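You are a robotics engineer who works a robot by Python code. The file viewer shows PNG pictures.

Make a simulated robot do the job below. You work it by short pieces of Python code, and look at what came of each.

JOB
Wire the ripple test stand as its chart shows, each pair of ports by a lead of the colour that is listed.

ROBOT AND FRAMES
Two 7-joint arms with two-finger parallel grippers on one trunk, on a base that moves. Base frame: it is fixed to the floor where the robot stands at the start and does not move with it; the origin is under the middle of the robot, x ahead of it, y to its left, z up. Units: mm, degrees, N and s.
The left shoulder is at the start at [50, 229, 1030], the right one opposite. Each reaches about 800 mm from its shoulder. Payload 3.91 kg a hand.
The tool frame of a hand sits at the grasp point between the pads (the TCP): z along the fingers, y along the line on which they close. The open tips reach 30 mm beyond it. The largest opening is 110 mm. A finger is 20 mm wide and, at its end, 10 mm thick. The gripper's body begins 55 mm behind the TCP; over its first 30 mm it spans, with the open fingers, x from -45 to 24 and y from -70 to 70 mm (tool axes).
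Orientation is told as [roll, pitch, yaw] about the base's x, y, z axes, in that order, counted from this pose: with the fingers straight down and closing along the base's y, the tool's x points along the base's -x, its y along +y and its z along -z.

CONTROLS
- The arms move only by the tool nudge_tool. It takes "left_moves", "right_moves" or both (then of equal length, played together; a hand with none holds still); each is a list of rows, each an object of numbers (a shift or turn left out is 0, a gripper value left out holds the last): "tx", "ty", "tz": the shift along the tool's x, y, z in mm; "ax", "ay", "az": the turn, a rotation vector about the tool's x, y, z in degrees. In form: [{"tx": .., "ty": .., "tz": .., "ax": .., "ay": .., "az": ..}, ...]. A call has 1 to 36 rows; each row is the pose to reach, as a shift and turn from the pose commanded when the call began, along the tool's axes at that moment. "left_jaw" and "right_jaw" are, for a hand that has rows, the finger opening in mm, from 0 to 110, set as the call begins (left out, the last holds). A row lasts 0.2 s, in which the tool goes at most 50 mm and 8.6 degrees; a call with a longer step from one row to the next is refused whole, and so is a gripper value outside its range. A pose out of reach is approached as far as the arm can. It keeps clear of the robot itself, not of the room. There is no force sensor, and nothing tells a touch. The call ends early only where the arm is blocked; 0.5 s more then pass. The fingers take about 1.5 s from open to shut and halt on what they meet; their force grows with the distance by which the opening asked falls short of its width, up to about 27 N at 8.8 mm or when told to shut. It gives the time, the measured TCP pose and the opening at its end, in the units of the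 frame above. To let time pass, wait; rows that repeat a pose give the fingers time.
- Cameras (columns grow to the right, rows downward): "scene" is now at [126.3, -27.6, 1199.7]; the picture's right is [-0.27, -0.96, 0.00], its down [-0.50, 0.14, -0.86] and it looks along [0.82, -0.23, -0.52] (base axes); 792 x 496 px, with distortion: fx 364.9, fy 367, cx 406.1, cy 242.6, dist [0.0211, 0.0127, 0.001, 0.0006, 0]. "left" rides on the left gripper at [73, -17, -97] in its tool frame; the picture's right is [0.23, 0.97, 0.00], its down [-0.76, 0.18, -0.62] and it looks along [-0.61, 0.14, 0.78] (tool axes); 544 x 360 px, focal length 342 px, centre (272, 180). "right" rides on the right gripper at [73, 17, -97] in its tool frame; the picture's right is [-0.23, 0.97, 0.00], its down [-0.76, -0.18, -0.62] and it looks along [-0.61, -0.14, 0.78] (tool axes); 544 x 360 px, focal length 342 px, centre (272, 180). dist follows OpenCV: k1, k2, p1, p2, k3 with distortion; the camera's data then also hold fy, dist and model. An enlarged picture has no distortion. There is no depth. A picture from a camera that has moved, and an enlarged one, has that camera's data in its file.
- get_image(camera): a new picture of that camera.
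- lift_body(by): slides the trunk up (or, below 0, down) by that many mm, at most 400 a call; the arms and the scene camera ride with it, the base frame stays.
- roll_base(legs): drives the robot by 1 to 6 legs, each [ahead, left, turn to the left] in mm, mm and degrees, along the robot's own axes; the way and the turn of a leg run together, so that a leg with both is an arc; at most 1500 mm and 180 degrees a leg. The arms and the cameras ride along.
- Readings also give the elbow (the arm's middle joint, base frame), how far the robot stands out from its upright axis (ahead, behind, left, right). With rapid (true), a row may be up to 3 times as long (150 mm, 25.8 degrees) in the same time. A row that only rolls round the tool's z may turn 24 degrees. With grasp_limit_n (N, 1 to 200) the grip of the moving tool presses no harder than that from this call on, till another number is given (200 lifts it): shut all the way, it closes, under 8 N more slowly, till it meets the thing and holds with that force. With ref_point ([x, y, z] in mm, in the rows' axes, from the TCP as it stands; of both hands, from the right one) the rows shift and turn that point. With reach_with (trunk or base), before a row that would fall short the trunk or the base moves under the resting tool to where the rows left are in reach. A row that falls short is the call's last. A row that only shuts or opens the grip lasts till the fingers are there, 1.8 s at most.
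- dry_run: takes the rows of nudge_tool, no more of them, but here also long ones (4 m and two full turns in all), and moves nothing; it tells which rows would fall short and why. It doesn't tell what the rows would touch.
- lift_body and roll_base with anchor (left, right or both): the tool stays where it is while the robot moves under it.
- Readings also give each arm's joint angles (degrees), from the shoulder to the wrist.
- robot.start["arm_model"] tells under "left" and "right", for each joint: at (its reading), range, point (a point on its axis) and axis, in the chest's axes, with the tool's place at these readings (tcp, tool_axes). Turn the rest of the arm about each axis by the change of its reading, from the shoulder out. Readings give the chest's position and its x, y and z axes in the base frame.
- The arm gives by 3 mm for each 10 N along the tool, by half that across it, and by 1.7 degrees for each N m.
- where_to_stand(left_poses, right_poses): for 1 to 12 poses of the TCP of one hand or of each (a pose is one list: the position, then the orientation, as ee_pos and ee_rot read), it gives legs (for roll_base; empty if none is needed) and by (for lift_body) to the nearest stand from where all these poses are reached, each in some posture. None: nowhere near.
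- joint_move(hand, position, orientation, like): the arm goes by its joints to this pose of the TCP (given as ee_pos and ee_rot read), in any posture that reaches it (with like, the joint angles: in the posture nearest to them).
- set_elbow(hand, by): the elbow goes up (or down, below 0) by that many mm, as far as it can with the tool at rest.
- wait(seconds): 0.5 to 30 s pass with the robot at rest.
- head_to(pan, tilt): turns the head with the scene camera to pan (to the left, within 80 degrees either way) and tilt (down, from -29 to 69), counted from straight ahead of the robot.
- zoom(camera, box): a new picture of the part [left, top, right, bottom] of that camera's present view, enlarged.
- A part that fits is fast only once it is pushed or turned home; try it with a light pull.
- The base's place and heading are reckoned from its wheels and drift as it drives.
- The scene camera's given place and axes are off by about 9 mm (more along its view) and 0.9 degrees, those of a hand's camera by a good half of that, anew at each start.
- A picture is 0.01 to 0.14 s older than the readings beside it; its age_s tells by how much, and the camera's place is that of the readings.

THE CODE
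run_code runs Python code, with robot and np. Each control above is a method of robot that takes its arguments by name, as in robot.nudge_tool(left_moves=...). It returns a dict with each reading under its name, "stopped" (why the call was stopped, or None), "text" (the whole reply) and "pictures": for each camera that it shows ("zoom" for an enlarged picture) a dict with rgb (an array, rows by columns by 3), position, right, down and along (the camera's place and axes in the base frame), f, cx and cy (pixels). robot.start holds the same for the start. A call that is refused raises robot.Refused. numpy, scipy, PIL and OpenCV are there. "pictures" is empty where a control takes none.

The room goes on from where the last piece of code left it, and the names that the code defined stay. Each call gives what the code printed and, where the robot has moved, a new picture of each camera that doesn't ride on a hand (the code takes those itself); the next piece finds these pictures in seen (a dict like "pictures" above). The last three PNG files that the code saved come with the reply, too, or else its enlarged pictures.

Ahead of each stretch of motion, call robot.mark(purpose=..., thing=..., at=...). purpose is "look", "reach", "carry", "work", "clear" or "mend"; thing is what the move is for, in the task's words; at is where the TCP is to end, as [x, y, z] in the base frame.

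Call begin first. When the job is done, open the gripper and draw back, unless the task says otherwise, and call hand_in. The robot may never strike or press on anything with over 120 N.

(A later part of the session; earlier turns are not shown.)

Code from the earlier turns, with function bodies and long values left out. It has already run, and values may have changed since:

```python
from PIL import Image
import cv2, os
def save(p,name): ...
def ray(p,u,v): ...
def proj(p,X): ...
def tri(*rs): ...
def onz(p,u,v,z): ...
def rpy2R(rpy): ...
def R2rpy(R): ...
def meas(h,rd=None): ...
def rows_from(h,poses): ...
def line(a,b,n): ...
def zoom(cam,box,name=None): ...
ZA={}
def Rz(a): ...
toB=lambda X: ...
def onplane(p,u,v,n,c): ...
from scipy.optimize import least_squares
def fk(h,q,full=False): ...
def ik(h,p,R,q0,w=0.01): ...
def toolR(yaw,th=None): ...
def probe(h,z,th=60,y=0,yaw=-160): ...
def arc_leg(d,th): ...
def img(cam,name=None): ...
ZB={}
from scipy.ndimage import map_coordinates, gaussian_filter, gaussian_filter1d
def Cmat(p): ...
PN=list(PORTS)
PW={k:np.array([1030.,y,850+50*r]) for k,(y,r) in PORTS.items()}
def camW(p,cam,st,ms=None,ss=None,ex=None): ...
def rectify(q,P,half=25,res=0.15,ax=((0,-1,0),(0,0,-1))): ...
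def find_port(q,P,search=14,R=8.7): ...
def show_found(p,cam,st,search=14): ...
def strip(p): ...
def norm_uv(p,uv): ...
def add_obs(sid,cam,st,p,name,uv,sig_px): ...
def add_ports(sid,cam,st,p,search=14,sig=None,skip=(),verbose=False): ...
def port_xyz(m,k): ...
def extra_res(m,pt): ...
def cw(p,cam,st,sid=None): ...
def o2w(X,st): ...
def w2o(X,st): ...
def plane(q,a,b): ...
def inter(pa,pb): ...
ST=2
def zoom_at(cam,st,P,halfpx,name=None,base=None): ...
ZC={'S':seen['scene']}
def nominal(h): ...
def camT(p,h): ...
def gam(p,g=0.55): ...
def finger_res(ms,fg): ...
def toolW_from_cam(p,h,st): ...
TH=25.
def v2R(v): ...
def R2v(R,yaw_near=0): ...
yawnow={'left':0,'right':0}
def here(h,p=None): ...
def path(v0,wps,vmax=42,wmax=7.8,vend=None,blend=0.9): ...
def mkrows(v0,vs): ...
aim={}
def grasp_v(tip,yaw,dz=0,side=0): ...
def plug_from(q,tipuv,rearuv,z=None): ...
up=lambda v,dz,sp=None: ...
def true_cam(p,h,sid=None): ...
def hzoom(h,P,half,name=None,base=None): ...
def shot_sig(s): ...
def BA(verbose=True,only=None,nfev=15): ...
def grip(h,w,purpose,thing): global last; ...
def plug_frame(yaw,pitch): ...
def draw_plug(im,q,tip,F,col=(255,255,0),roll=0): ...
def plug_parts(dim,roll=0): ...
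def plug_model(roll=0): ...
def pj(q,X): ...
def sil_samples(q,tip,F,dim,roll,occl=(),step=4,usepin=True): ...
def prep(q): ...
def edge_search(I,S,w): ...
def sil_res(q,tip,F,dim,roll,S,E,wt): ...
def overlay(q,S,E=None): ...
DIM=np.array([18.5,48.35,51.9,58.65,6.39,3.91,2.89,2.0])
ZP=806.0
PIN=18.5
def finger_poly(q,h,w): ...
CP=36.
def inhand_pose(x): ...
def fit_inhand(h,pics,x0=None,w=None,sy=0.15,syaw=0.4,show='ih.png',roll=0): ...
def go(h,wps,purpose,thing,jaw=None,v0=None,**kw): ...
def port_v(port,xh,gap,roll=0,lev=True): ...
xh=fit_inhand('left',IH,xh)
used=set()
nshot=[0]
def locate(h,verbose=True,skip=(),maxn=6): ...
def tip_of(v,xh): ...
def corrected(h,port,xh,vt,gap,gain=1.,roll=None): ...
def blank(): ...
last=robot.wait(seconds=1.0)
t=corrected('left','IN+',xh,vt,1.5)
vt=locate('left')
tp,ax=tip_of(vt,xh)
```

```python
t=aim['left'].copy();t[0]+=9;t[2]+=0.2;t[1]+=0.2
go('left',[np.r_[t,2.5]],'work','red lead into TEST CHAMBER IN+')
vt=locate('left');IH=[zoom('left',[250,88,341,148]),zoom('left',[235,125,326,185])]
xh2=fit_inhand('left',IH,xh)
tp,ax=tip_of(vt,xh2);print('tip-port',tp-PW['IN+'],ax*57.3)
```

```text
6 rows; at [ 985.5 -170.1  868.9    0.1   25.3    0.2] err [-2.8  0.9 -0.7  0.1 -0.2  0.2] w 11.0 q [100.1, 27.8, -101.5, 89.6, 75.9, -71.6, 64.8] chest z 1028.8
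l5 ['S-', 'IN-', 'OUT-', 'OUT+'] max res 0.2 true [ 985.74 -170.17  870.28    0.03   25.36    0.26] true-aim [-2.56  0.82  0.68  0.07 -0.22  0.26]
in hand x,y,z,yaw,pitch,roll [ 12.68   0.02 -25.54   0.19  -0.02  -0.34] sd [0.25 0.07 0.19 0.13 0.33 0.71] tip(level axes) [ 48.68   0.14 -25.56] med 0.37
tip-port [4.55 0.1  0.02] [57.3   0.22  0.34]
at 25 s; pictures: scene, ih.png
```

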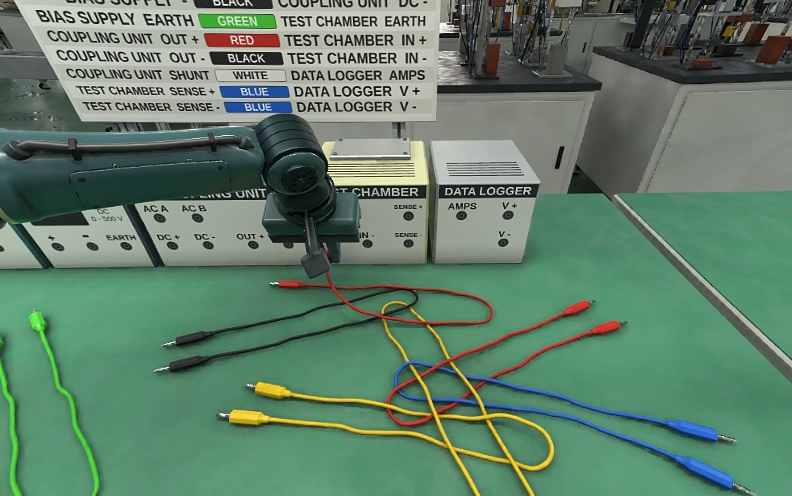

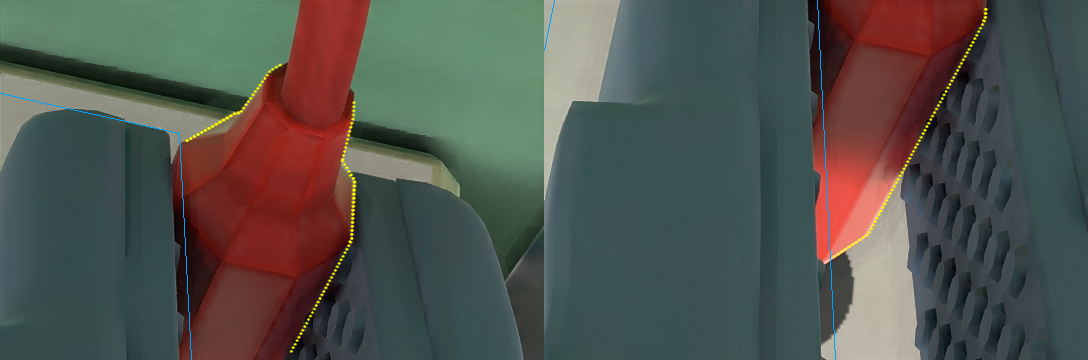

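```python
t=aim['left'].copy();t[0]+=15.5
go('left',[np.r_[t,4]],'work','red lead into TEST CHAMBER IN+')
def ihp(h='left'): return [zoom('left',[250,88,341,148]),zoom('left',[235,125,326,185])] if h=='left' else [zoom('right',RB[0]),zoom('right',RB[1])]
vt=locate('left');xh2=fit_inhand('left',ihp(),xh)
tp,ax=tip_of(vt,xh2);print('tip-port',tp-PW['IN+'],ax*57.3)
```

```text
6 rows; at [1000.5 -168.7  869.9    0.1   24.8   -0.1] err [-3.3  2.3  0.3  0.1 -0.7 -0.1] w 11.0 q [100.0, 26.3, -102.1, 85.2, 77.8, -70.4, 61.9] chest z 1029.3
l6 ['IN-', 'OUT-', 'OUT+'] max res 0.1 true [1000.01 -170.01  870.59    0.11   24.86   -0.08] true-aim [-3.79  0.98  0.98  0.15 -0.72 -0.08]
in hand x,y,z,yaw,pitch,roll [ 13.28   0.14 -25.9    0.02   0.46   1.3 ] sd [0.41 0.12 0.33 0.11 0.32 0.73] tip(level axes) [ 49.28   0.15 -25.61] med 0.33
tip-port [19.21  0.2  -0.16] [57.3   0.13  0.32]
at 27 s; pictures: scene, ih.png
```

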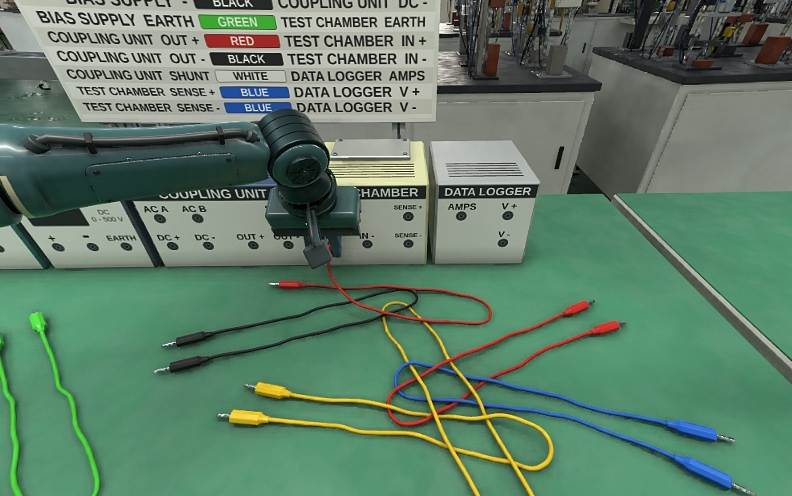

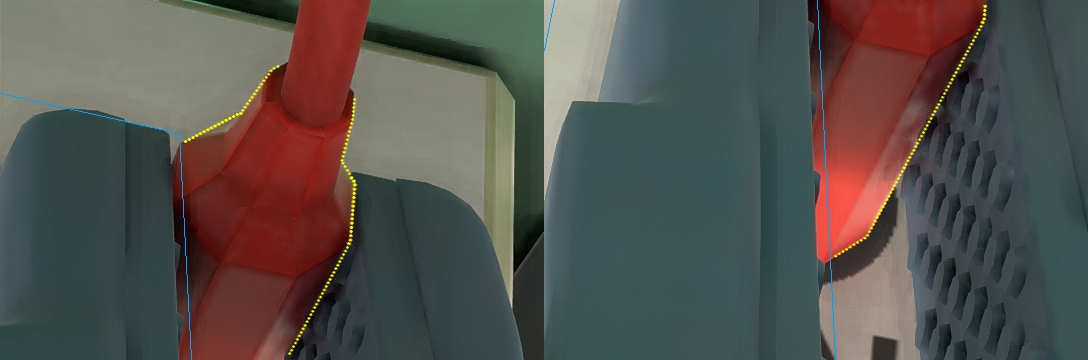

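```python
t=aim['left'].copy();t[0]=998.0
go('left',[np.r_[t,4]],'work','red lead in TEST CHAMBER IN+, light pull')
vt=locate('left');xh2=fit_inhand('left',ihp(),xh,show=None)
tp,ax=tip_of(vt,xh2);print('tip-port',tp-PW['IN+'],ax*57.3);blank()
```

```text
4 rows; at [ 999.6 -168.8  870.1    0.1   25.6   -0.2] err [ 1.6  2.1  0.5  0.1  0.  -0.2] w 11.0 q [100.0, 26.8, -102.1, 86.2, 76.9, -70.0, 62.7] chest z 1028.4
l7 ['IN-', 'OUT-', 'OUT+'] max res 0.1 true [ 999.66 -169.91  870.08    0.07   25.62   -0.21] true-aim [ 1.66  1.08  0.48  0.1   0.05 -0.21]
in hand x,y,z,yaw,pitch,roll [ 13.38   0.15 -25.96  -0.01   0.48   1.66] sd [0.43 0.12 0.34 0.11 0.33 0.75] tip(level axes) [ 49.38   0.15 -25.66] med 0.31
tip-port [19.29  0.21 -0.06] [57.29  0.06  1.1 ]
at 28 s; pictures: scene, b.png
```

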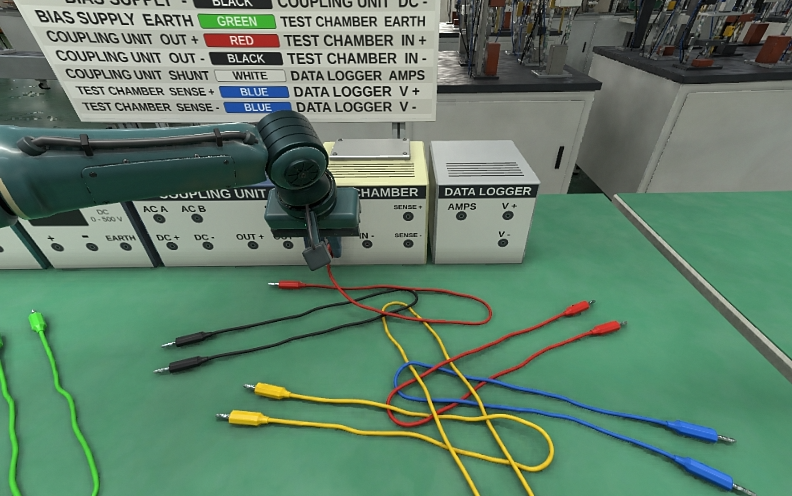

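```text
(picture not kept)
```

```python
used.add('IN+')
grip('left',22,'clear','red lead')
tip=np.array([982.1,-74.6,806.]);yaw=85.5
g=grasp_v(tip,yaw,side=29);print(g)
a=aim['left']
go('left',[np.r_[a[0]-16,a[1],a[2]+34,0,TH,0,28],np.r_[945,-150,912,25,TH,0],np.r_[g[0]-4,g[1],900,yaw-4,TH,0],up(g,36,25)],'reach','red lead, second plug',jaw=80)
H=img('left','h.png');ZS=zoom('scene',[230,225,410,338],'zs.png');vt=locate('left')
```

```text
jaw 21.8 None
[ 949.5  -119.18  832.     85.5    25.      0.  ]
15 rows; at [ 950.9 -118.   870.    85.8   24.9    0.1] err [ 1.4  1.2  2.   0.3 -0.1  0.1] w 80.1 q [100.7, 18.8, -104.7, 75.5, 86.7, -100.9, 139.1] chest z 1030.7
few ports ['OUT-']
l8 ['OUT-'] max res 0.0 true [ 949.99 -117.78  870.12   85.79   24.89    0.15] true-aim [ 0.49  1.4   2.12  0.29 -0.11  0.15]
at 32 s; pictures: scene, h.png, zs.png
```

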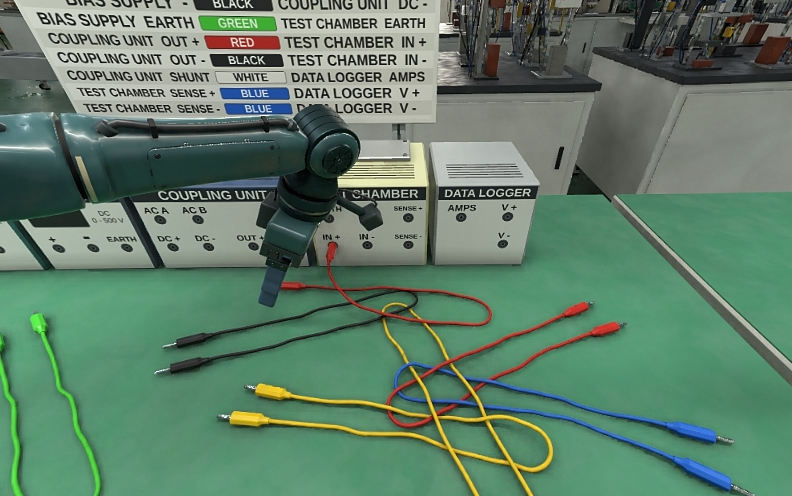

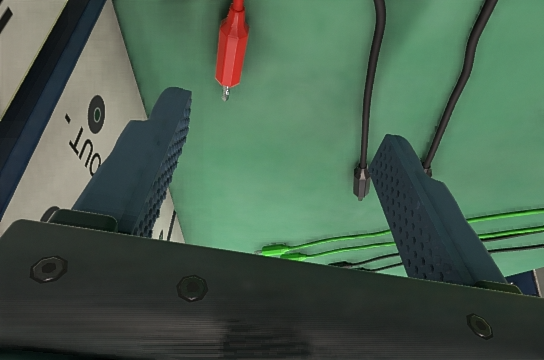

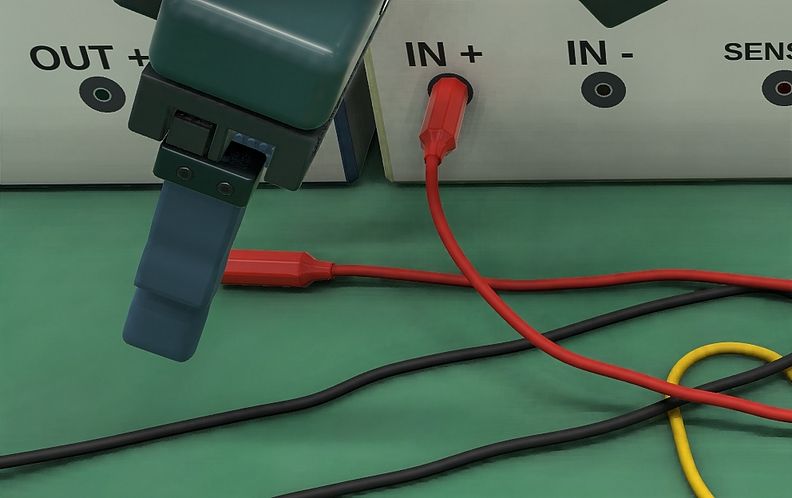

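```python
q=cw(ZS,'scene',2,'C');print([onz(q,u,v,802.3) for u,v in[(200,428),(260,410),(330,392)]])
g=grasp_v(tip,yaw,side=29);g[1]-=1.0
go('left',[up(g,16,22),up(g,5.2,10)],'reach','red lead, second plug')
G=img('left','h.png')
go('left',[up(g,-0.3,4)],'reach','red lead, second plug',jaw=21,hold=3)
G0=zoom('left',[200,70,370,182],'g0.png');ZS=zoom('scene',[230,255,362,338],'zs.png')
```

```text
[array([ 909.34, -105.2 ,  802.3 ]), array([ 916.7 , -122.13,  802.3 ]), array([ 924.2 , -142.69,  802.3 ])]
4 rows; at [ 948.9 -117.6  838.9   85.5   24.8    0.1] err [-0.6  2.6  1.7 -0.  -0.2  0.1] w 80.1 q [97.5, 18.7, -105.6, 75.7, 84.6, -98.4, 140.3] chest z 1030.7
7 rows; at [ 948.5 -118.5  833.    85.7   24.9    0.1] err [-1.   1.7  1.3  0.2 -0.1  0.1] w 20.9 q [96.9, 18.5, -105.7, 75.6, 84.2, -98.0, 140.5] chest z 1030.7
at 35 s; pictures: scene, h.png, g0.png, zs.png
```

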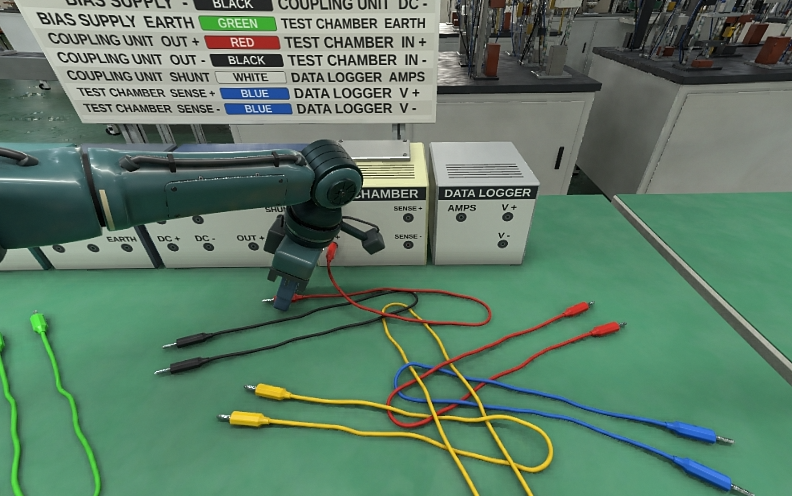

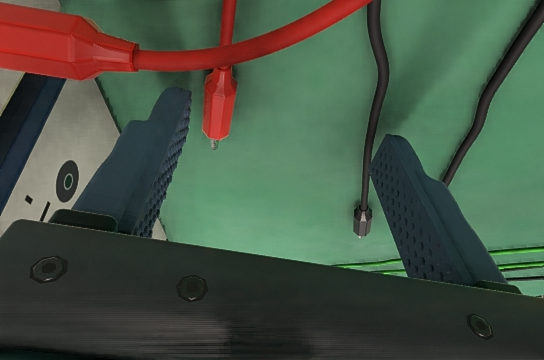

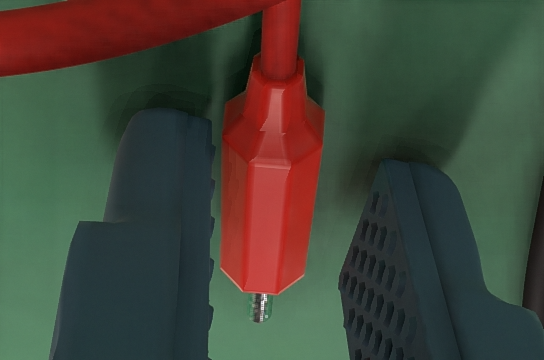

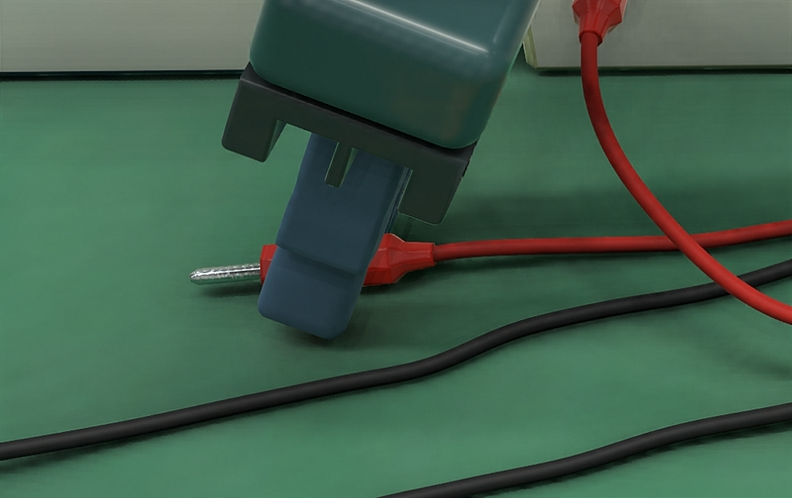

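```python
x0=fit_inhand('left',[G0],x0=np.array([7.,-4,-27,12,0,0]),w=20.9,sy=8,syaw=20,show='g0.png')
t=aim['left'].copy();dd=x0[0]-11.2;t[:2]+=dd*np.array([np.cos(np.radians(t[3])),np.sin(np.radians(t[3]))]);t[2]-=1.2;print(dd)
if -7<dd<0:
    go('left',[np.r_[t,5]],'reach','red lead, second plug')
    grip('left',0,'reach','red lead, second plug')
    xh=fit_inhand('left',ihp())
```

```text
in hand x,y,z,yaw,pitch,roll [  7.37  -2.54 -26.26  11.6   -1.06  -0.33] sd [0.3  0.06 0.24 0.08 0.3  0.61] tip(level axes) [ 42.63   4.69 -26.92] med 0.11
-3.8332597792213603
3 rows; at [ 947.8 -123.7  830.9   85.7   24.8    0. ] err [-1.4  0.3  0.4  0.2 -0.2  0. ] w 21.0 q [96.6, 18.0, -105.6, 75.5, 84.1, -98.0, 141.0] chest z 1030.7
jaw 11.2 None
in hand x,y,z,yaw,pitch,roll [ 14.85  -0.01 -25.53  -0.04   0.94  -6.28] sd [0.26 0.07 0.19 0.13 0.36 0.91] tip(level axes) [ 50.85  -0.04 -24.94] med 0.36
at 37 s; pictures: scene, g0.png, ih.png
```

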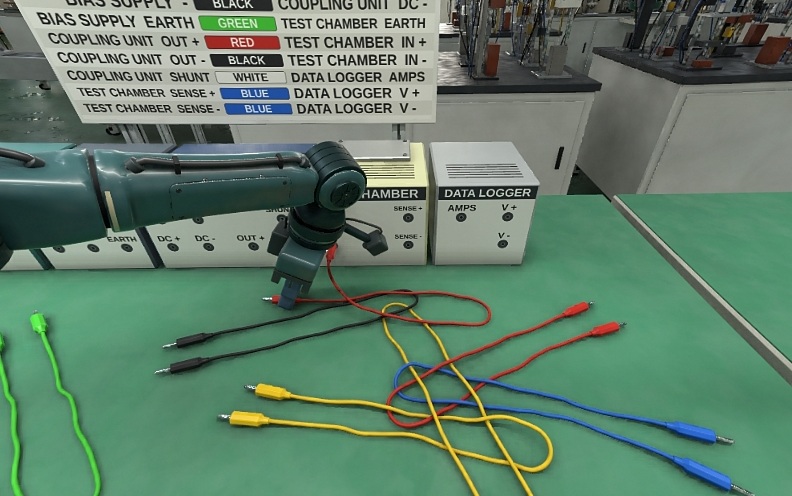

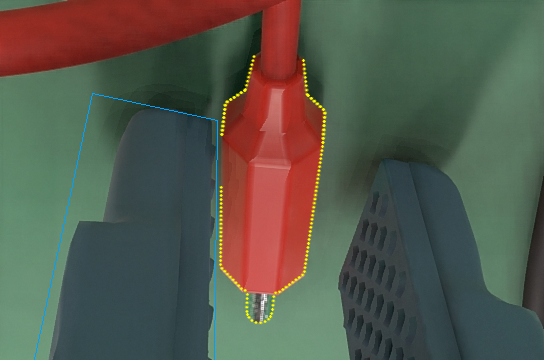

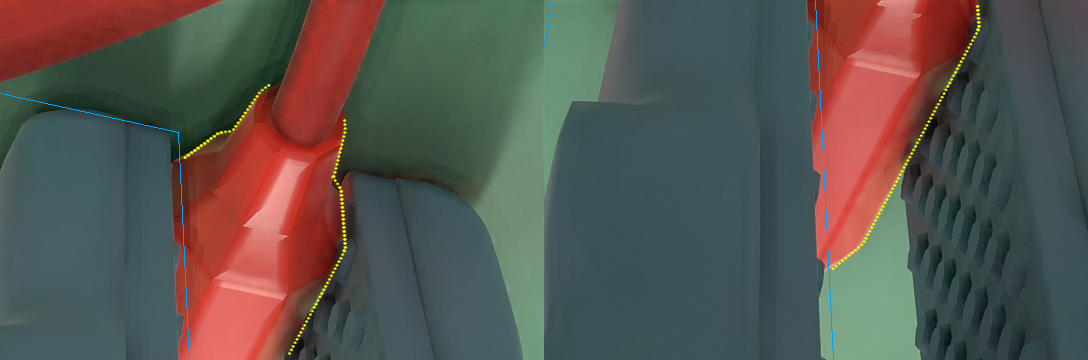

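```python
OFF={'left':np.array([0,0.9,1.3,0.1,-0.1,0]),'right':np.zeros(6)}
def measure(h,port,xh,show='ih.png'):
    vt=locate(h);x=fit_inhand(h,ihp(h),xh,show=show)
    tp,ax=tip_of(vt,x);print('tip-port',(tp-PW[port]).round(2),'axis yaw,pitch',(ax[1:]*57.3).round(1))
    return vt,x,tp-PW[port]
def approach(h,port,xh,gap=5,roll=0):
    pv=port_v(port,xh,gap,roll)-OFF[h]
    return [np.r_[pv[0]-20,pv[1:6],32],np.r_[pv[0]-6,pv[1:6],12],np.r_[pv,5]]
a=aim['left']
go('left',[np.r_[a[0]-3,a[1]+8,a[2]+18,a[3:6],20],np.r_[928,-70,868,45,TH,0],np.r_[930,-48,871,6,TH,0]]+approach('left','OUT+',xh),'carry','red lead to COUPLING UNIT OUT+')
vt,xh,e=measure('left','OUT+',xh)
```

```text
17 rows; at [973.1 -44.5 869.6  -0.2  24.3  -0. ] err [-1.5  1.4  0.1 -0.1  0.1 -0. ] w 11.1 q [103.1, 46.6, -105.5, 96.2, 79.3, -67.4, 51.9] chest z 1027.5
l9 ['OUT-', 'DC-', 'DC+'] max res 0.3 true [973.83 -44.95 869.26  -0.09  24.29  -0.01] true-aim [-0.78  0.98 -0.22  0.01  0.14 -0.01]
in hand x,y,z,yaw,pitch,roll [ 15.14   0.09 -25.83   0.46  -0.05   2.33] sd [0.37 0.1  0.28 0.15 0.36 0.88] tip(level axes) [ 51.13   0.38 -25.87] med 0.49
tip-port [-5.4   0.41 -2.24] axis yaw,pitch [ 0.4 -0.8]
at 40 s; pictures: scene, ih.png
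```

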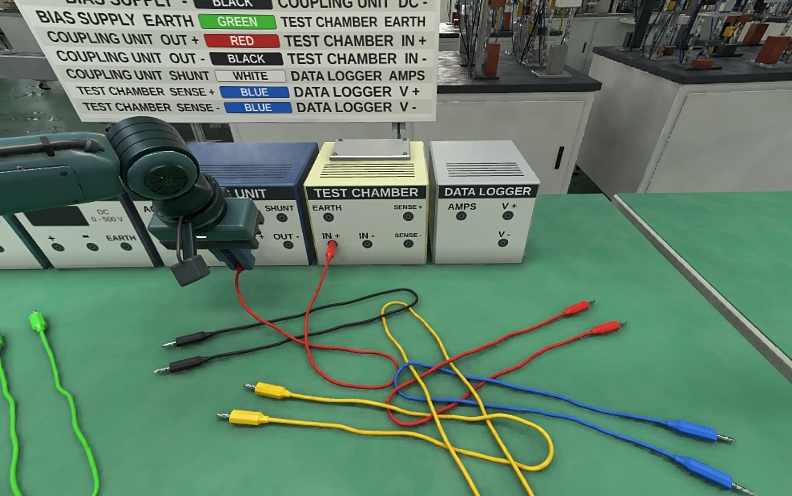

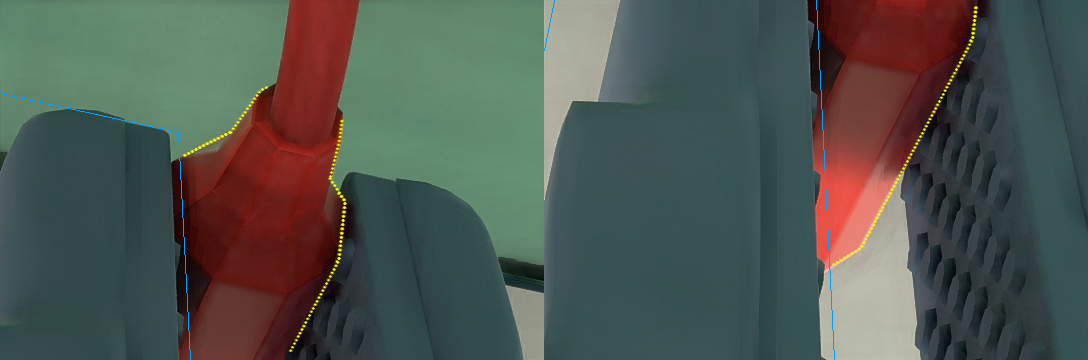

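```python
LOG=[]
def align(h,port,xh,vt,e,thing,gap=2.0,tol=0.9,n=3):
    for i in range(n):
        if np.hypot(e[1],e[2])<tol: return vt,xh,e,True
        t=corrected(h,port,xh,vt,min(gap,-e[0]) if e[0]<-1 else 1.5)
        t[1:3]=aim[h][1:3]+(t[1:3]-aim[h][1:3])*(1 if i==0 else 0.8)
        go(h,[np.r_[t,2.5]],'carry',thing);e0=e
        vt,xh,e=measure(h,port,xh,show=None);LOG.append((port,e0,e))
    return vt,xh,e,np.hypot(e[1],e[2])<tol
def push(h,port,xh,e,thing,over=3.6):
    t=aim[h].copy();t[1:3]-=0.7*e[1:3];t1=t.copy();t1[0]+=-e[0]+5;t[0]+=-e[0]+PIN+over
    go(h,[np.r_[t1,3],np.r_[t,4.5]],'work',thing)
    return measure(h,port,xh)
th='red lead into COUPLING UNIT OUT+'
vt,xh,e,ok=align('left','OUT+',xh,vt,e,th)
if ok: vt,xh,e=push('left','OUT+',xh,e,th)
else: blank()
```

```text
4 rows; at [977.4 -45.2 871.6  -0.1  24.7  -0.1] err [-0.2  1.3  0.5 -0.1 -0.2 -0.1] w 11.1 q [104.3, 46.1, -106.8, 95.5, 80.0, -66.5, 51.9] chest z 1027.3
l10 ['OUT-', 'DC-', 'DC+'] max res 0.4 true [977.55 -45.17 872.31  -0.06  24.73  -0.04] true-aim [-0.11  1.25  1.27 -0.04 -0.19 -0.04]
in hand x,y,z,yaw,pitch,roll [ 14.89   0.05 -25.74   0.43  -0.03   3.61] sd [0.29 0.08 0.22 0.15 0.36 0.86] tip(level axes) [ 50.89   0.32 -25.76] med 0.54
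tip-port [-1.73  0.15  1.31] axis yaw,pitch [ 0.4 -0.3]
3 rows; at [976.3 -45.6 871.4  -0.1  25.3  -0.1] err [-1.3  1.   1.7 -0.1  0.1 -0.1] w 11.1 q [104.2, 46.3, -106.9, 96.2, 79.1, -66.1, 52.6] chest z 1027.3
l11 ['OUT-', 'DC-', 'DC+'] max res 0.2 true [976.86 -45.9  871.17  -0.03  25.28  -0.02] true-aim [-0.67  0.69  1.38 -0.08  0.06 -0.02]
in hand x,y,z,yaw,pitch,roll [ 14.88   0.02 -25.71   0.33  -0.09   3.49] sd [0.26 0.07 0.19 0.15 0.34 0.86] tip(level axes) [ 50.88   0.23 -25.77] med 0.54
tip-port [-2.17 -0.65  0.64] axis yaw,pitch [0.3 0.2]
2 rows; at [976.3 -45.4 871.4  -0.1  25.2  -0.1] err [-1.5  0.7  2.  -0.1  0.2 -0.1] w 11.1 q [104.2, 46.3, -106.9, 96.1, 79.2, -66.1, 52.6] chest z 1027.3
l12 ['OUT-', 'DC-', 'DC+'] max res 0.2 true [976.86 -45.8  871.11  -0.02  25.25  -0.02] true-aim [-0.93  0.31  1.69 -0.1   0.23 -0.02]
in hand x,y,z,yaw,pitch,roll [ 14.86   0.05 -25.71   0.47  -0.22   3.35] sd [0.29 0.08 0.22 0.15 0.35 0.87] tip(level axes) [ 50.86   0.34 -25.84] med 0.45
tip-port [-2.21 -0.42  0.48] axis yaw,pitch [0.4 0. ]
8 rows; at [996.4 -44.9 870.3   0.5  24.6   0.1] err [-5.7  0.9  1.2  0.4 -0.4  0.1] w 11.1 q [102.9, 43.1, -106.0, 89.7, 80.8, -66.2, 49.4] chest z 1027.3
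l13 ['OUT-', 'DC-', 'DC+'] max res 0.2 true [997.7  -45.52 870.7    0.46  24.65   0.19] true-aim [-4.4   0.29  1.62  0.39 -0.38  0.19]
in hand x,y,z,yaw,pitch,roll [ 15.32   0.13 -25.85   0.28   0.54   4.47] sd [0.43 0.12 0.33 0.15 0.38 0.91] tip(level axes) [ 51.32   0.3  -25.51] med 0.49
tip-port [18.81  0.35 -0.13] axis yaw,pitch [0.7 0.2]
at 45 s; pictures: scene, ih.png
```

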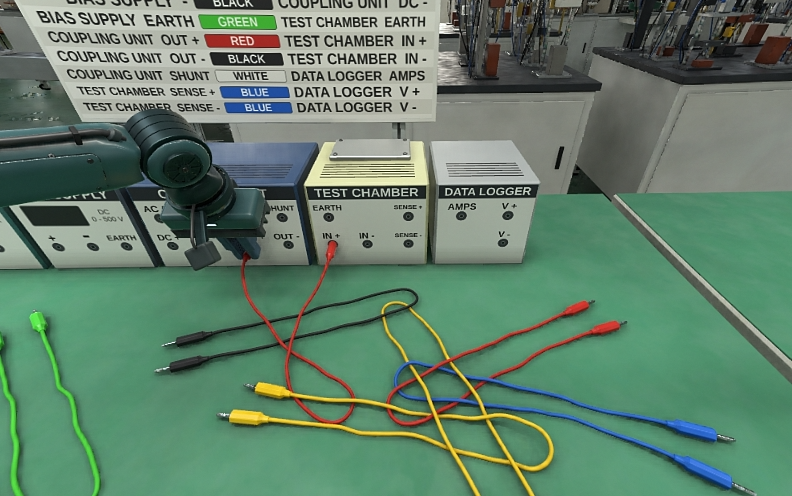

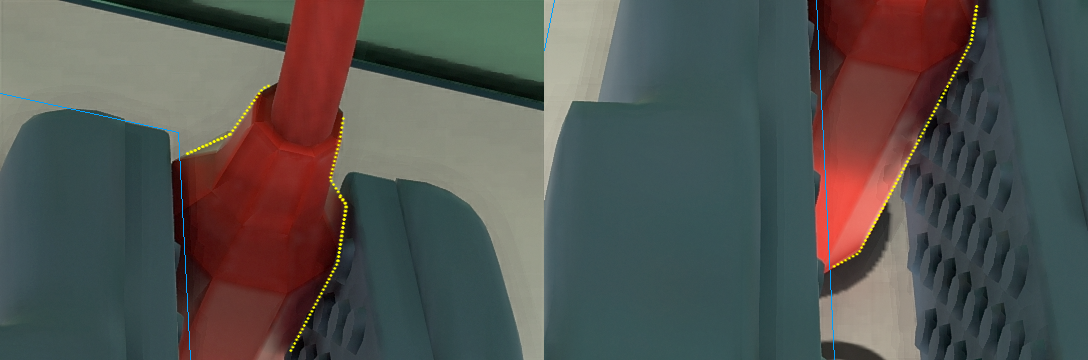

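```python
used.add('OUT+')
def table_pose(x):
    F=plug_frame(x[3],x[4]);return x[:3]+F[:,0]*CP,F
def fit_table(qs,x0,occl=None,start=3.,show=None,sz=0.3,sp=0.7):
    x=x0.copy();V=[(q,prep(q)) for q in qs];mms=[m for m in(3,2,1.2,.7,.45,.35) if m<=start]
    for mm in mms:
        D=[];sc=[q['f']/np.linalg.norm(x[:3]-q['position']) for q,I in V]
        for i,(q,I) in enumerate(V):
            S=sil_samples(q,*table_pose(x),DIM,x[5],occl[i] if occl else (),usepin=False,step=3);D.append((S,*edge_search(I,S,max(2.,mm*sc[i]))))
        def f(z):
            r=[sil_res(v[0],*table_pose(z),DIM,z[5],*D[i])/(sc[i]*0.2) for i,v in enumerate(V)]
            return np.concatenate(r+[np.array([(z[0]-x0[0])/8,(z[1]-x0[1])/8,(z[2]-x0[2])/sz,(z[3]-x0[3])/10,(z[4]-x0[4])/sp,(z[5]-x0[5])/3])*3])
        s=least_squares(f,x,loss='soft_l1',f_scale=1. if mm<1 else 3);x=s.x
    t,F=table_pose(x);print('plug tip',t.round(1),'yaw,pitch,roll',x[3:].round(1),'z',x[2].round(1),'med',np.median(np.abs(s.fun)).round(2))
    ims=[overlay(q,sil_samples(q,t,F,DIM,x[5],occl[i] if occl else ())) for i,(q,I) in enumerate(V)]
    if show: Image.fromarray(np.hstack(ims)).save(show)
    return x,ims
def x_from(tip,yaw): return np.r_[np.array([tip[0],tip[1],ZP])-CP*plug_frame(yaw,0)[:,0],yaw,0,0]
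def scene_plug(*uvs,show='sp.png'):
    base=img('scene');qb=cw(base,'scene',ST);out=[];o=[]
    for a,b in uvs:
        A=onz(qb,*a,ZP);B=onz(qb,*b,ZP);yaw=np.degrees(np.arctan2(*(A-B)[1::-1]));c=(A+B)/2
        x0=x_from(c+29.3*plug_frame(yaw,0)[:,0],yaw)
        z=zoom_at('scene',ST,c,66,base=base);q=cw(z,'scene',ST)
        x,ims=fit_table([q],x0,sz=0.05,sp=0.1);out.append(x)
        u,v=pj(q,c[None])[0];u=int(np.clip(u,220,572));v=int(np.clip(v,160,338));o.append(ims[0][v-160:v+160,u-220:u+220])
    Image.fromarray(np.hstack(o)).save(show);return out
def grasp_x(x,dz=0,side=0,yaw=None):
    t,F=table_pose(x);g=grasp_v(t,x[3] if yaw is None else yaw,dz=dz-0.3,side=side);return g
FRONT=28.8
PL=scene_plug(((162,346),(212,334)),((155,372),(208,359)))
```

```text
plug tip [866.4  24.8 806. ] yaw,pitch,roll [109.2  -0.    1.6] z 806.0 med 0.02
plug tip [829.6  13.  806. ] yaw,pitch,roll [107.2  -0.   -1.3] z 806.0 med 0.25
at 45 s; pictures: sp.png
```

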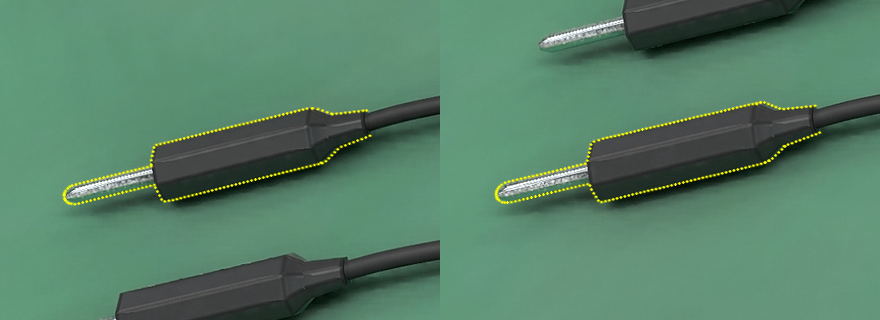

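```python
def gv(h,x,**k):
    g=grasp_x(x,**k);g[:3]-=OFF[h][:3]*np.array([0,0.6,1]);return g
def retreat(h,d=1.):
    a=aim[h];t=a.copy();t[:3]-=v2R(a)[:,2]*36*d;t[0]-=3;return np.r_[t,26]
def descend(g,hi=55): return [up(g,hi),up(g,12,26),np.r_[g,9]]
def release(h,thing,w=22):
    global last
    t=aim[h].copy();t[0]-=3.0
    robot.mark(purpose='clear',thing=thing,at=last[h+'_ee_pos'])
    last=robot.nudge_tool(**{h+'_moves':mkrows(aim[h],[t]),h+'_jaw':w});aim[h]=t
    if last[h+'_width']<w-4: last=robot.wait(seconds=0.5)
    print('jaw',last[h+'_width'],last['stopped'])
def check_grasp(h,show='g0.png',x0=None):
    G0=zoom(h,[200,70,370,182] if h=='left' else [174,70,344,182])
    return fit_inhand(h,[G0],x0=np.array([11.3,0,-26,0,0,0]) if x0 is None else x0,sy=8,syaw=10,show=show)
release('left','red lead')
g=gv('left',PL[1]);print(g)
go('left',[retreat('left'),np.r_[900,-40,915,50,TH,0]]+descend(g,50),'reach','black lead',jaw=26)
x0=check_grasp('left')
```

```text
jaw 21.9 None
[843.61 -32.7  830.4  107.2   25.     0.  ]
20 rows; at [842.  -30.8 831.4 107.1  25.1   0. ] err [-1.6  1.9  1.  -0.1  0.1  0. ] w 25.9 q [105.1, 39.1, -114.4, 102.9, 92.8, -97.7, 166.9] chest z 1029.6
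in hand x,y,z,yaw,pitch,roll [ 13.47  -1.38 -28.87  -0.27   3.37   5.61] sd [0.7  0.15 0.54 0.19 0.7  1.21] tip(level axes) [ 49.41  -1.55 -26.76] med 0.74
at 50 s; pictures: scene, g0.png
```

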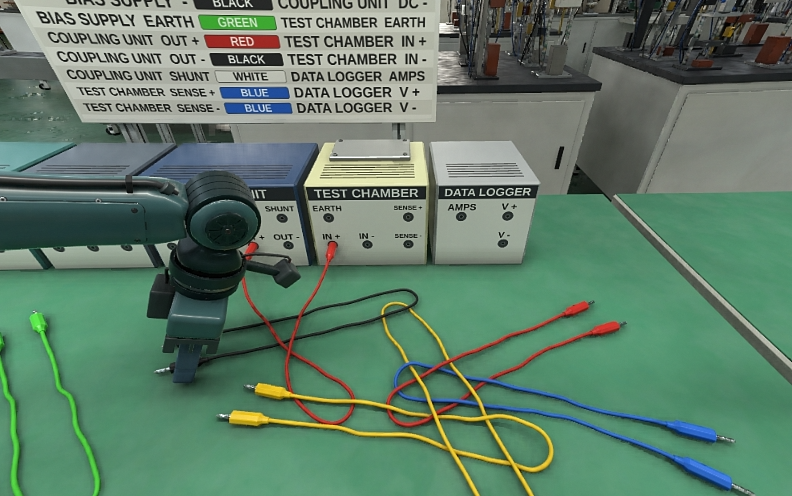

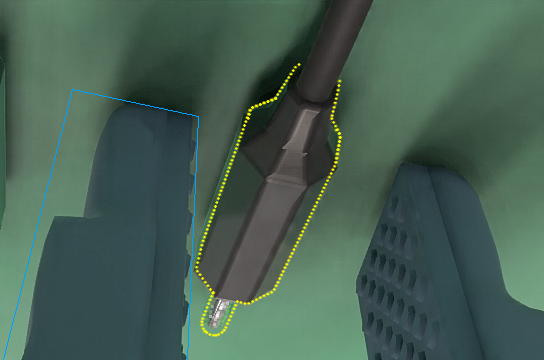

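```python
grip('left',0,'reach','black lead')
def prep(q):
    im=(q['rgb']/255.)**0.5*255;return gaussian_filter(im,(0.9,0.9,0))
def overlay(q,S,E=None):
    im=gam(q,.6)
    for s in S[::2]: cv2.circle(im,(int(s[6]*16-8),int(s[7]*16-8)),12,(255,255,0) if overlay.c else (255,0,255),-1,cv2.LINE_AA,4)
    return im
overlay.c=0
IH=ihp();xh=fit_inhand('left',IH,np.array([11.5,0,-25.7,0,0,0]))
Image.fromarray(np.hstack([gam(a,.5) for a in IH])).save('raw.png')
```

```text
jaw 11.3 None
in hand x,y,z,yaw,pitch,roll [  8.8   -0.32 -24.75  -0.15  -1.16   0.38] sd [0.38 0.11 0.31 0.13 0.31 0.63] tip(level axes) [ 44.79  -0.41 -25.48] med 0.33
at 51 s; pictures: scene, ih.png, raw.png
```

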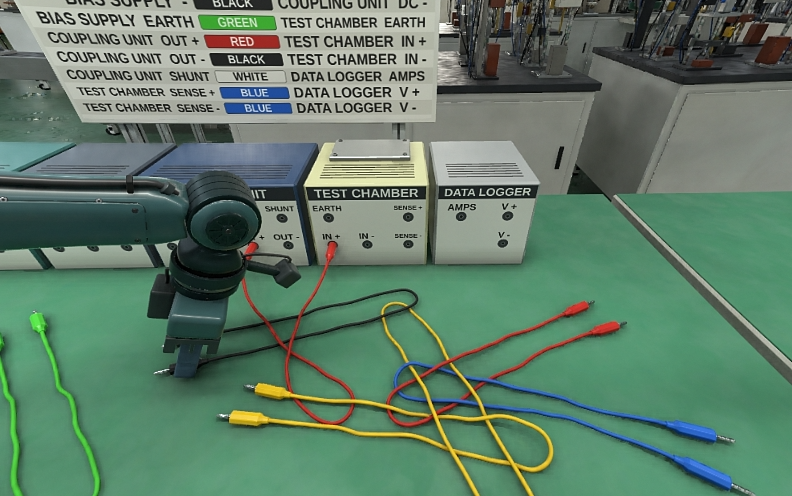

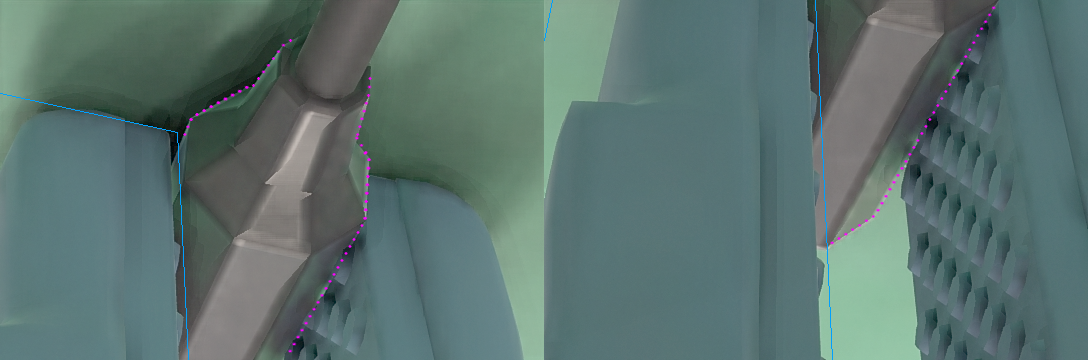

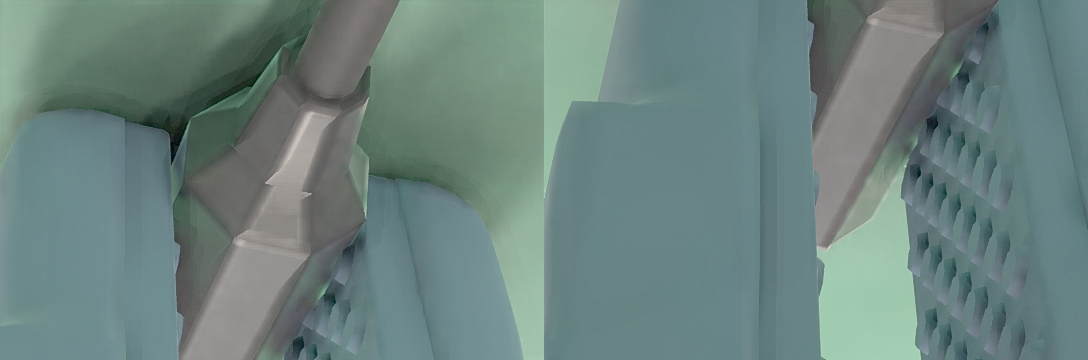

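```python
FRONT=30.
def settle_prior(x):
    y=x.copy();y[4]=x[4]-0.6;return y
OFF['left']=np.array([-0.5,0.9,1.3,0.0,-0.1,0])
a=aim['left'];xh[4]=0;xh[2]=-25.6;xh[0]=9.6;xh[1]=0
go('left',[np.r_[a[0]+2,a[1]-4,a[2]+30,a[3]-8,TH,0,25],np.r_[875,-75,898,45,TH,0],np.r_[925,-100,880,4,TH,0]]+approach('left','OUT-',xh,gap=6),'carry','black lead to COUPLING UNIT OUT-')
vt,xh,e=measure('left','OUT-',xh)
```

```text
19 rows; at [ 978.  -100.9  869.1    0.1   25.3   -0.3] err [-1.   0.  -0.2  0.1  0.2 -0.3] w 11.2 q [105.3, 38.2, -108.7, 95.4, 79.3, -66.0, 60.2] chest z 1026.9
l14 ['IN-', 'DC-'] max res 0.1 true [ 977.34 -101.78  869.43    0.11   25.29   -0.17] true-aim [-1.61 -0.81  0.12  0.11  0.19 -0.17]
in hand x,y,z,yaw,pitch,roll [  9.83  -0.12 -25.41   0.02  -0.45  -0.26] sd [0.33 0.1  0.27 0.11 0.28 0.68] tip(level axes) [ 45.83  -0.12 -25.7 ] med 0.46
tip-port [-6.75 -1.71 -1.04] axis yaw,pitch [ 0.1 -0.2]
at 55 s; pictures: scene, ih.png
```

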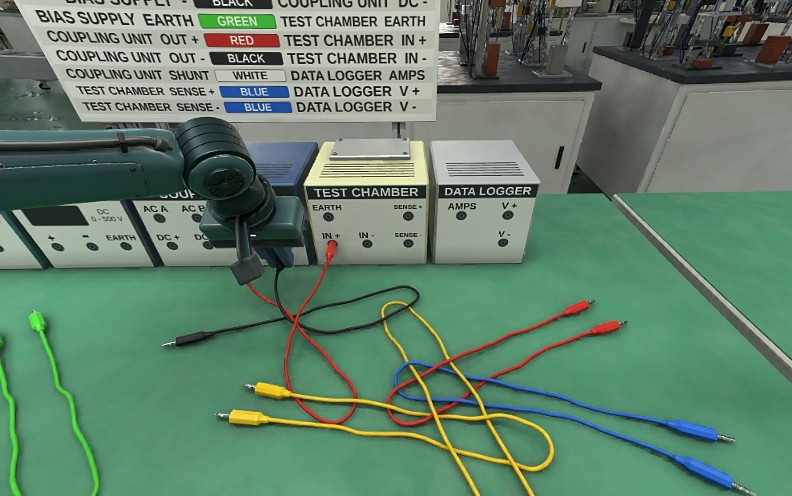

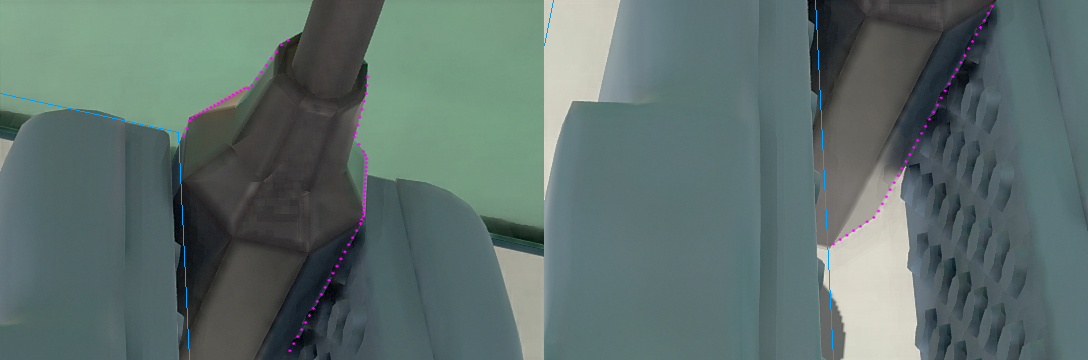

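```python
RES=0.2
def rect2(q,Y,Zc,hw,hh,X=1030.):
    gy=np.arange(-hw,hw+1e-6,RES);gz=np.arange(-hh,hh+1e-6,RES);a,b=np.meshgrid(gy,gz)
    P=np.stack([np.full(a.shape,X),Y-a,Zc-b],-1).reshape(-1,3)
    uv=pj(q,P).reshape(*a.shape,2).astype(np.float32);H,Wd=q['rgb'].shape[:2]
    ok=(uv[...,0]>1)&(uv[...,0]<Wd-1)&(uv[...,1]>1)&(uv[...,1]<H-1)
    G=q['rgb'].astype(np.float32).mean(2);sc=np.linalg.norm(uv[0,1]-uv[0,0])
    if sc>1.3: G=gaussian_filter(G,sc*0.4)
    return cv2.remap(G,uv[...,0]-.5,uv[...,1]-.5,cv2.INTER_CUBIC),ok
def match(T,I):
    sc=cv2.matchTemplate(gaussian_filter(I,1.3),gaussian_filter(T,0.8),cv2.TM_CCOEFF_NORMED);j,i=np.unravel_index(sc.argmax(),sc.shape)
    if not(0<j<sc.shape[0]-1 and 0<i<sc.shape[1]-1): return None,0
    di=.5*(sc[j,i-1]-sc[j,i+1])/(sc[j,i-1]-2*sc[j,i]+sc[j,i+1]);dj=.5*(sc[j-1,i]-sc[j+1,i])/(sc[j-1,i]-2*sc[j,i]+sc[j+1,i])
    return np.array([-(i+di-(sc.shape[1]-1)/2),-(j+dj-(sc.shape[0]-1)/2)])*RES,sc[j,i]
SRC=[cw(ZC[f'p{i}'],'scene',2,'C') for i in range(4)]+[cw(ZB[f'p{i}'],'scene',1,'B') for i in range(4)]+[cw(ZA[f'p{i}'],'scene',0,'A') for i in range(4)]
for k in('DC+','OUT+','IN-','S-','AMPS','V+'):
    ims=[(j,*rect2(q,PW[k][1],PW[k][2]+16,18,10)) for j,q in enumerate(SRC)];ims=[(j,a) for j,a,ok in ims if ok.all()]
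    T=ims[-1][1][15:-15,15:-15]
    print(k,[(j,match(T,a)[0].round(2),(SRC[j]['position']-PW[k]).round()) for j,a in ims])
big=np.zeros((551,4751),np.float32)
for q in SRC[::-1]:
    a,ok=rect2(q,-20,890,475,55)
    if q in SRC[8:] if False else any(q is s for s in SRC[8:]): big[ok]=a[ok]
b=np.clip(big,0,255).astype(np.uint8);Image.fromarray(np.vstack([cv2.resize(b[:,:2375],None,fx=.5,fy=.5,interpolation=cv2.INTER_AREA),cv2.resize(b[:,2375:4750],None,fx=.5,fy=.5,interpolation=cv2.INTER_AREA)])).save('tex.png')
```

```text
DC+ [(0, array([-0.02, -0.01]), array([-473., -365.,  336.])), (1, array([-0.03, -0.03]), array([-473., -365.,  336.])), (5, array([-0.05,  0.02]), array([-673., -380.,  336.])), (9, array([-0.,  0.]), array([-890.,  -76.,  375.]))]
OUT+ [(1, array([-0.07, -0.06]), array([-473., -240.,  336.])), (5, array([-0.14, -0.  ]), array([-673., -255.,  336.])), (9, array([ 0.  , -0.06]), array([-890.,   49.,  375.])), (10, array([-0., -0.]), array([-890.,   49.,  375.]))]
IN- [(2, array([-0.07,  0.05]), array([-473.,  -60.,  336.])), (6, array([-0.,  0.]), array([-673.,  -75.,  336.])), (10, array([-0.05,  0.09]), array([-890.,  229.,  375.])), (11, array([0., 0.]), array([-890.,  229.,  375.]))]
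S- [(3, array([-0.05,  0.05]), array([-473.,    5.,  336.])), (6, array([0.01, 0.01]), array([-673.,  -10.,  336.])), (7, array([-0.03,  0.01]), array([-673.,  -10.,  336.])), (10, array([-0.06,  0.05]), array([-890.,  294.,  375.])), (11, array([-0.,  0.]), array([-890.,  294.,  375.]))]
AMPS [(3, array([-0.  ,  0.02]), array([-473.,   85.,  286.])), (7, array([0.01, 0.04]), array([-673.,   70.,  286.])), (11, array([-0.,  0.]), array([-890.,  374.,  325.]))]
V+ [(3, array([0.03, 0.04]), array([-473.,  155.,  286.])), (7, array([0.03, 0.07]), array([-673.,  140.,  286.])), (11, array([-0.,  0.]), array([-890.,  444.,  325.]))]
at 55 s; pictures: tex.png
```

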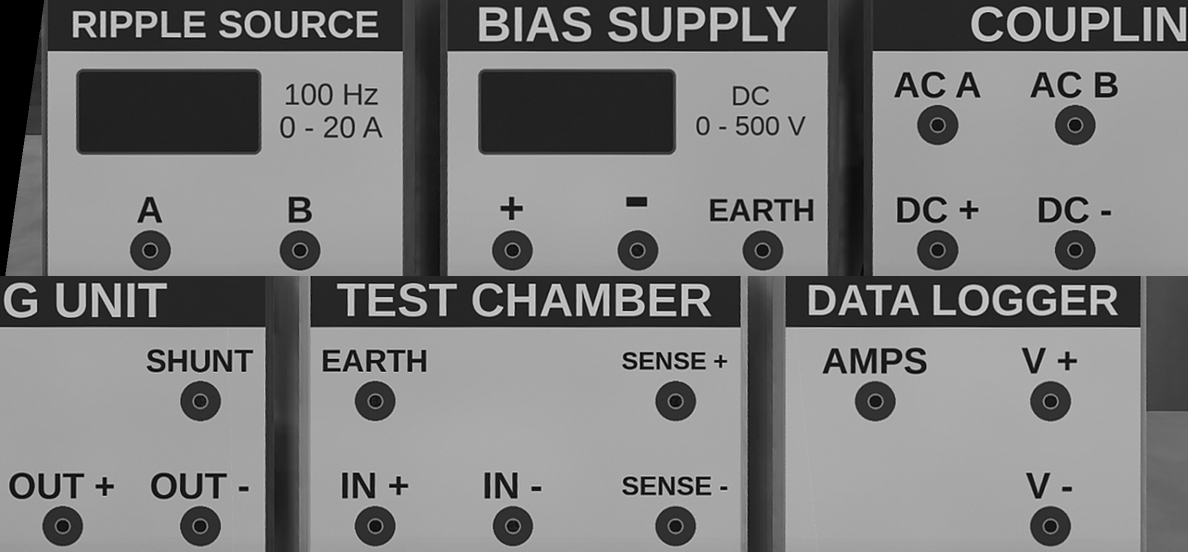

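```python
LW={'A':[0],'B':[0],'+':[0],'-':[0],'BE':[-12,0,12],'DC+':[-10,8],'DC-':[-7,8],'ACA':[-10,8],'ACB':[-10,8],'OUT+':[-14,0,13],'OUT-':[-12,0,12],'SHUNT':[-13,0,13],'TE':[-13,0,13],'IN+':[-7,6],'IN-':[-5,5],'S-':[-13,0,13],'S+':[-13,0,13],'AMPS':[-13,0,13],'V+':[-4,4],'V-':[0]}
FEAT={}
def addfeat(name,Y,Zc,grp):
    best=None
    for q in SRC[8:]:
        a,ok=rect2(q,Y,Zc,8,6.6)
        if ok.all(): best=a
    if best is not None: FEAT[name]=(np.array([1030.,Y,Zc]),best,grp)
for k,o in LW.items():
    for j,dy in enumerate(o): addfeat(f'L{k}{j}',PW[k][1]+dy,PW[k][2]+16.8,k)
for j,(Y,Zc) in enumerate([(423,885),(351,885),(335,894),(310,894),(263,885),(185,885),(165,894),(143,894)]): addfeat(f'X{j}',Y,Zc,f'X{j}')
print(len(FEAT))
def locate(h,verbose=True,skip=(),maxn=8):
    nshot[0]+=1;sid=f'{h[0]}{nshot[0]}';base=img(h);q=true_cam(base,h);cand=[]
    groups={k:PW[k]+np.array([0,0,9]) for k in PN};groups.update({v[2]:v[0] for v in FEAT.values() if v[2][0]=='X'})
    for k,P in groups.items():
        dd=(P-q['position'])@q['along']
        if dd<50 or k in skip: continue
        u,v=proj(q,P)[0];lim=(218+0.146*u) if h=='left' else (305-0.14*u)
        if -10<u<554 and 4<v<lim+8: cand.append((np.linalg.norm(P-q['position']),k,P))
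    obs=[];got=[]
    for dd,k,P in sorted(cand,key=lambda a:a[0]):
        if len(got)>=maxn: break
        z=hzoom(h,P,72,base=base);qz=true_cam(z,h);n0=len(obs)
        if k in PW and k not in used:
            f=find_port(qz,PW[k],5,R=8.0)
            if f and f['n']>=55 and f['rms']<0.12 and abs(f['r']-8)<0.35:
                obs.append((k,PW[k],norm_uv(z,f['uv']),(0.5 if f['n']>80 else 1.0)/z['f']))
        for nm,(Pf,T,grp) in FEAT.items():
            if grp!=k: continue
            I,ok=rect2(qz,Pf[1],Pf[2],13,11.6)
            if not ok[20:-20,20:-20].all(): continue
            d,sc=match(T,I)
            if sc>0.9: obs.append((nm,Pf,norm_uv(z,pj(qz,(Pf+np.array([0,d[0],d[1]]))[None])[0]),1.0/z['f']))
        if len(obs)>n0: got.append(f'{k}:{len(obs)-n0}')
    if len(got)<2: print('FEW features',got)
    if not got: return None
    Pn=np.array([o[1] for o in obs]);o=np.array([o[2] for o in obs]);sg=np.array([a[3] for a in obs])
    def f(ex):
        q=camW(base,h,ST,ex=ex);X=Pn-q['position'];z=X@q['along']
        e=(np.stack([X@q['right']/z,X@q['down']/z],1)-o)/sg[:,None];return np.r_[e.ravel(),ex/np.array([1.5]*3+[.12]*3)]
    s=least_squares(f,np.zeros(6),loss='soft_l1',f_scale=1.5)
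    q=camW(base,h,ST,ex=s.x);qt=camT(base,h)
    Rt=Cmat(q)@Cmat(qt).T;t=q['position']-Rt@qt['position'];v=np.r_[t,R2v(Rt,yawnow[h])]
    LOC.append((sid,h,ST,strip(base),obs,s.x))
    if verbose: print(got,'res',np.abs(s.fun[:-6]).max().round(1),'true-aim',(v-aim[h]).round(2))
    return v
LOC=[]
import time;t0=time.time();v2=locate('left');print(v2-vt,time.time()-t0);blank()
```

```text
51
['IN+:2', 'OUT+:1', 'IN-:1', 'DC-:3'] res 0.3 true-aim [-1.63 -0.81  0.14  0.12  0.2  -0.18]
[-0.02 -0.    0.02  0.01  0.01 -0.  ] 1.9142391681671143
at 55 s; pictures: b.png
```

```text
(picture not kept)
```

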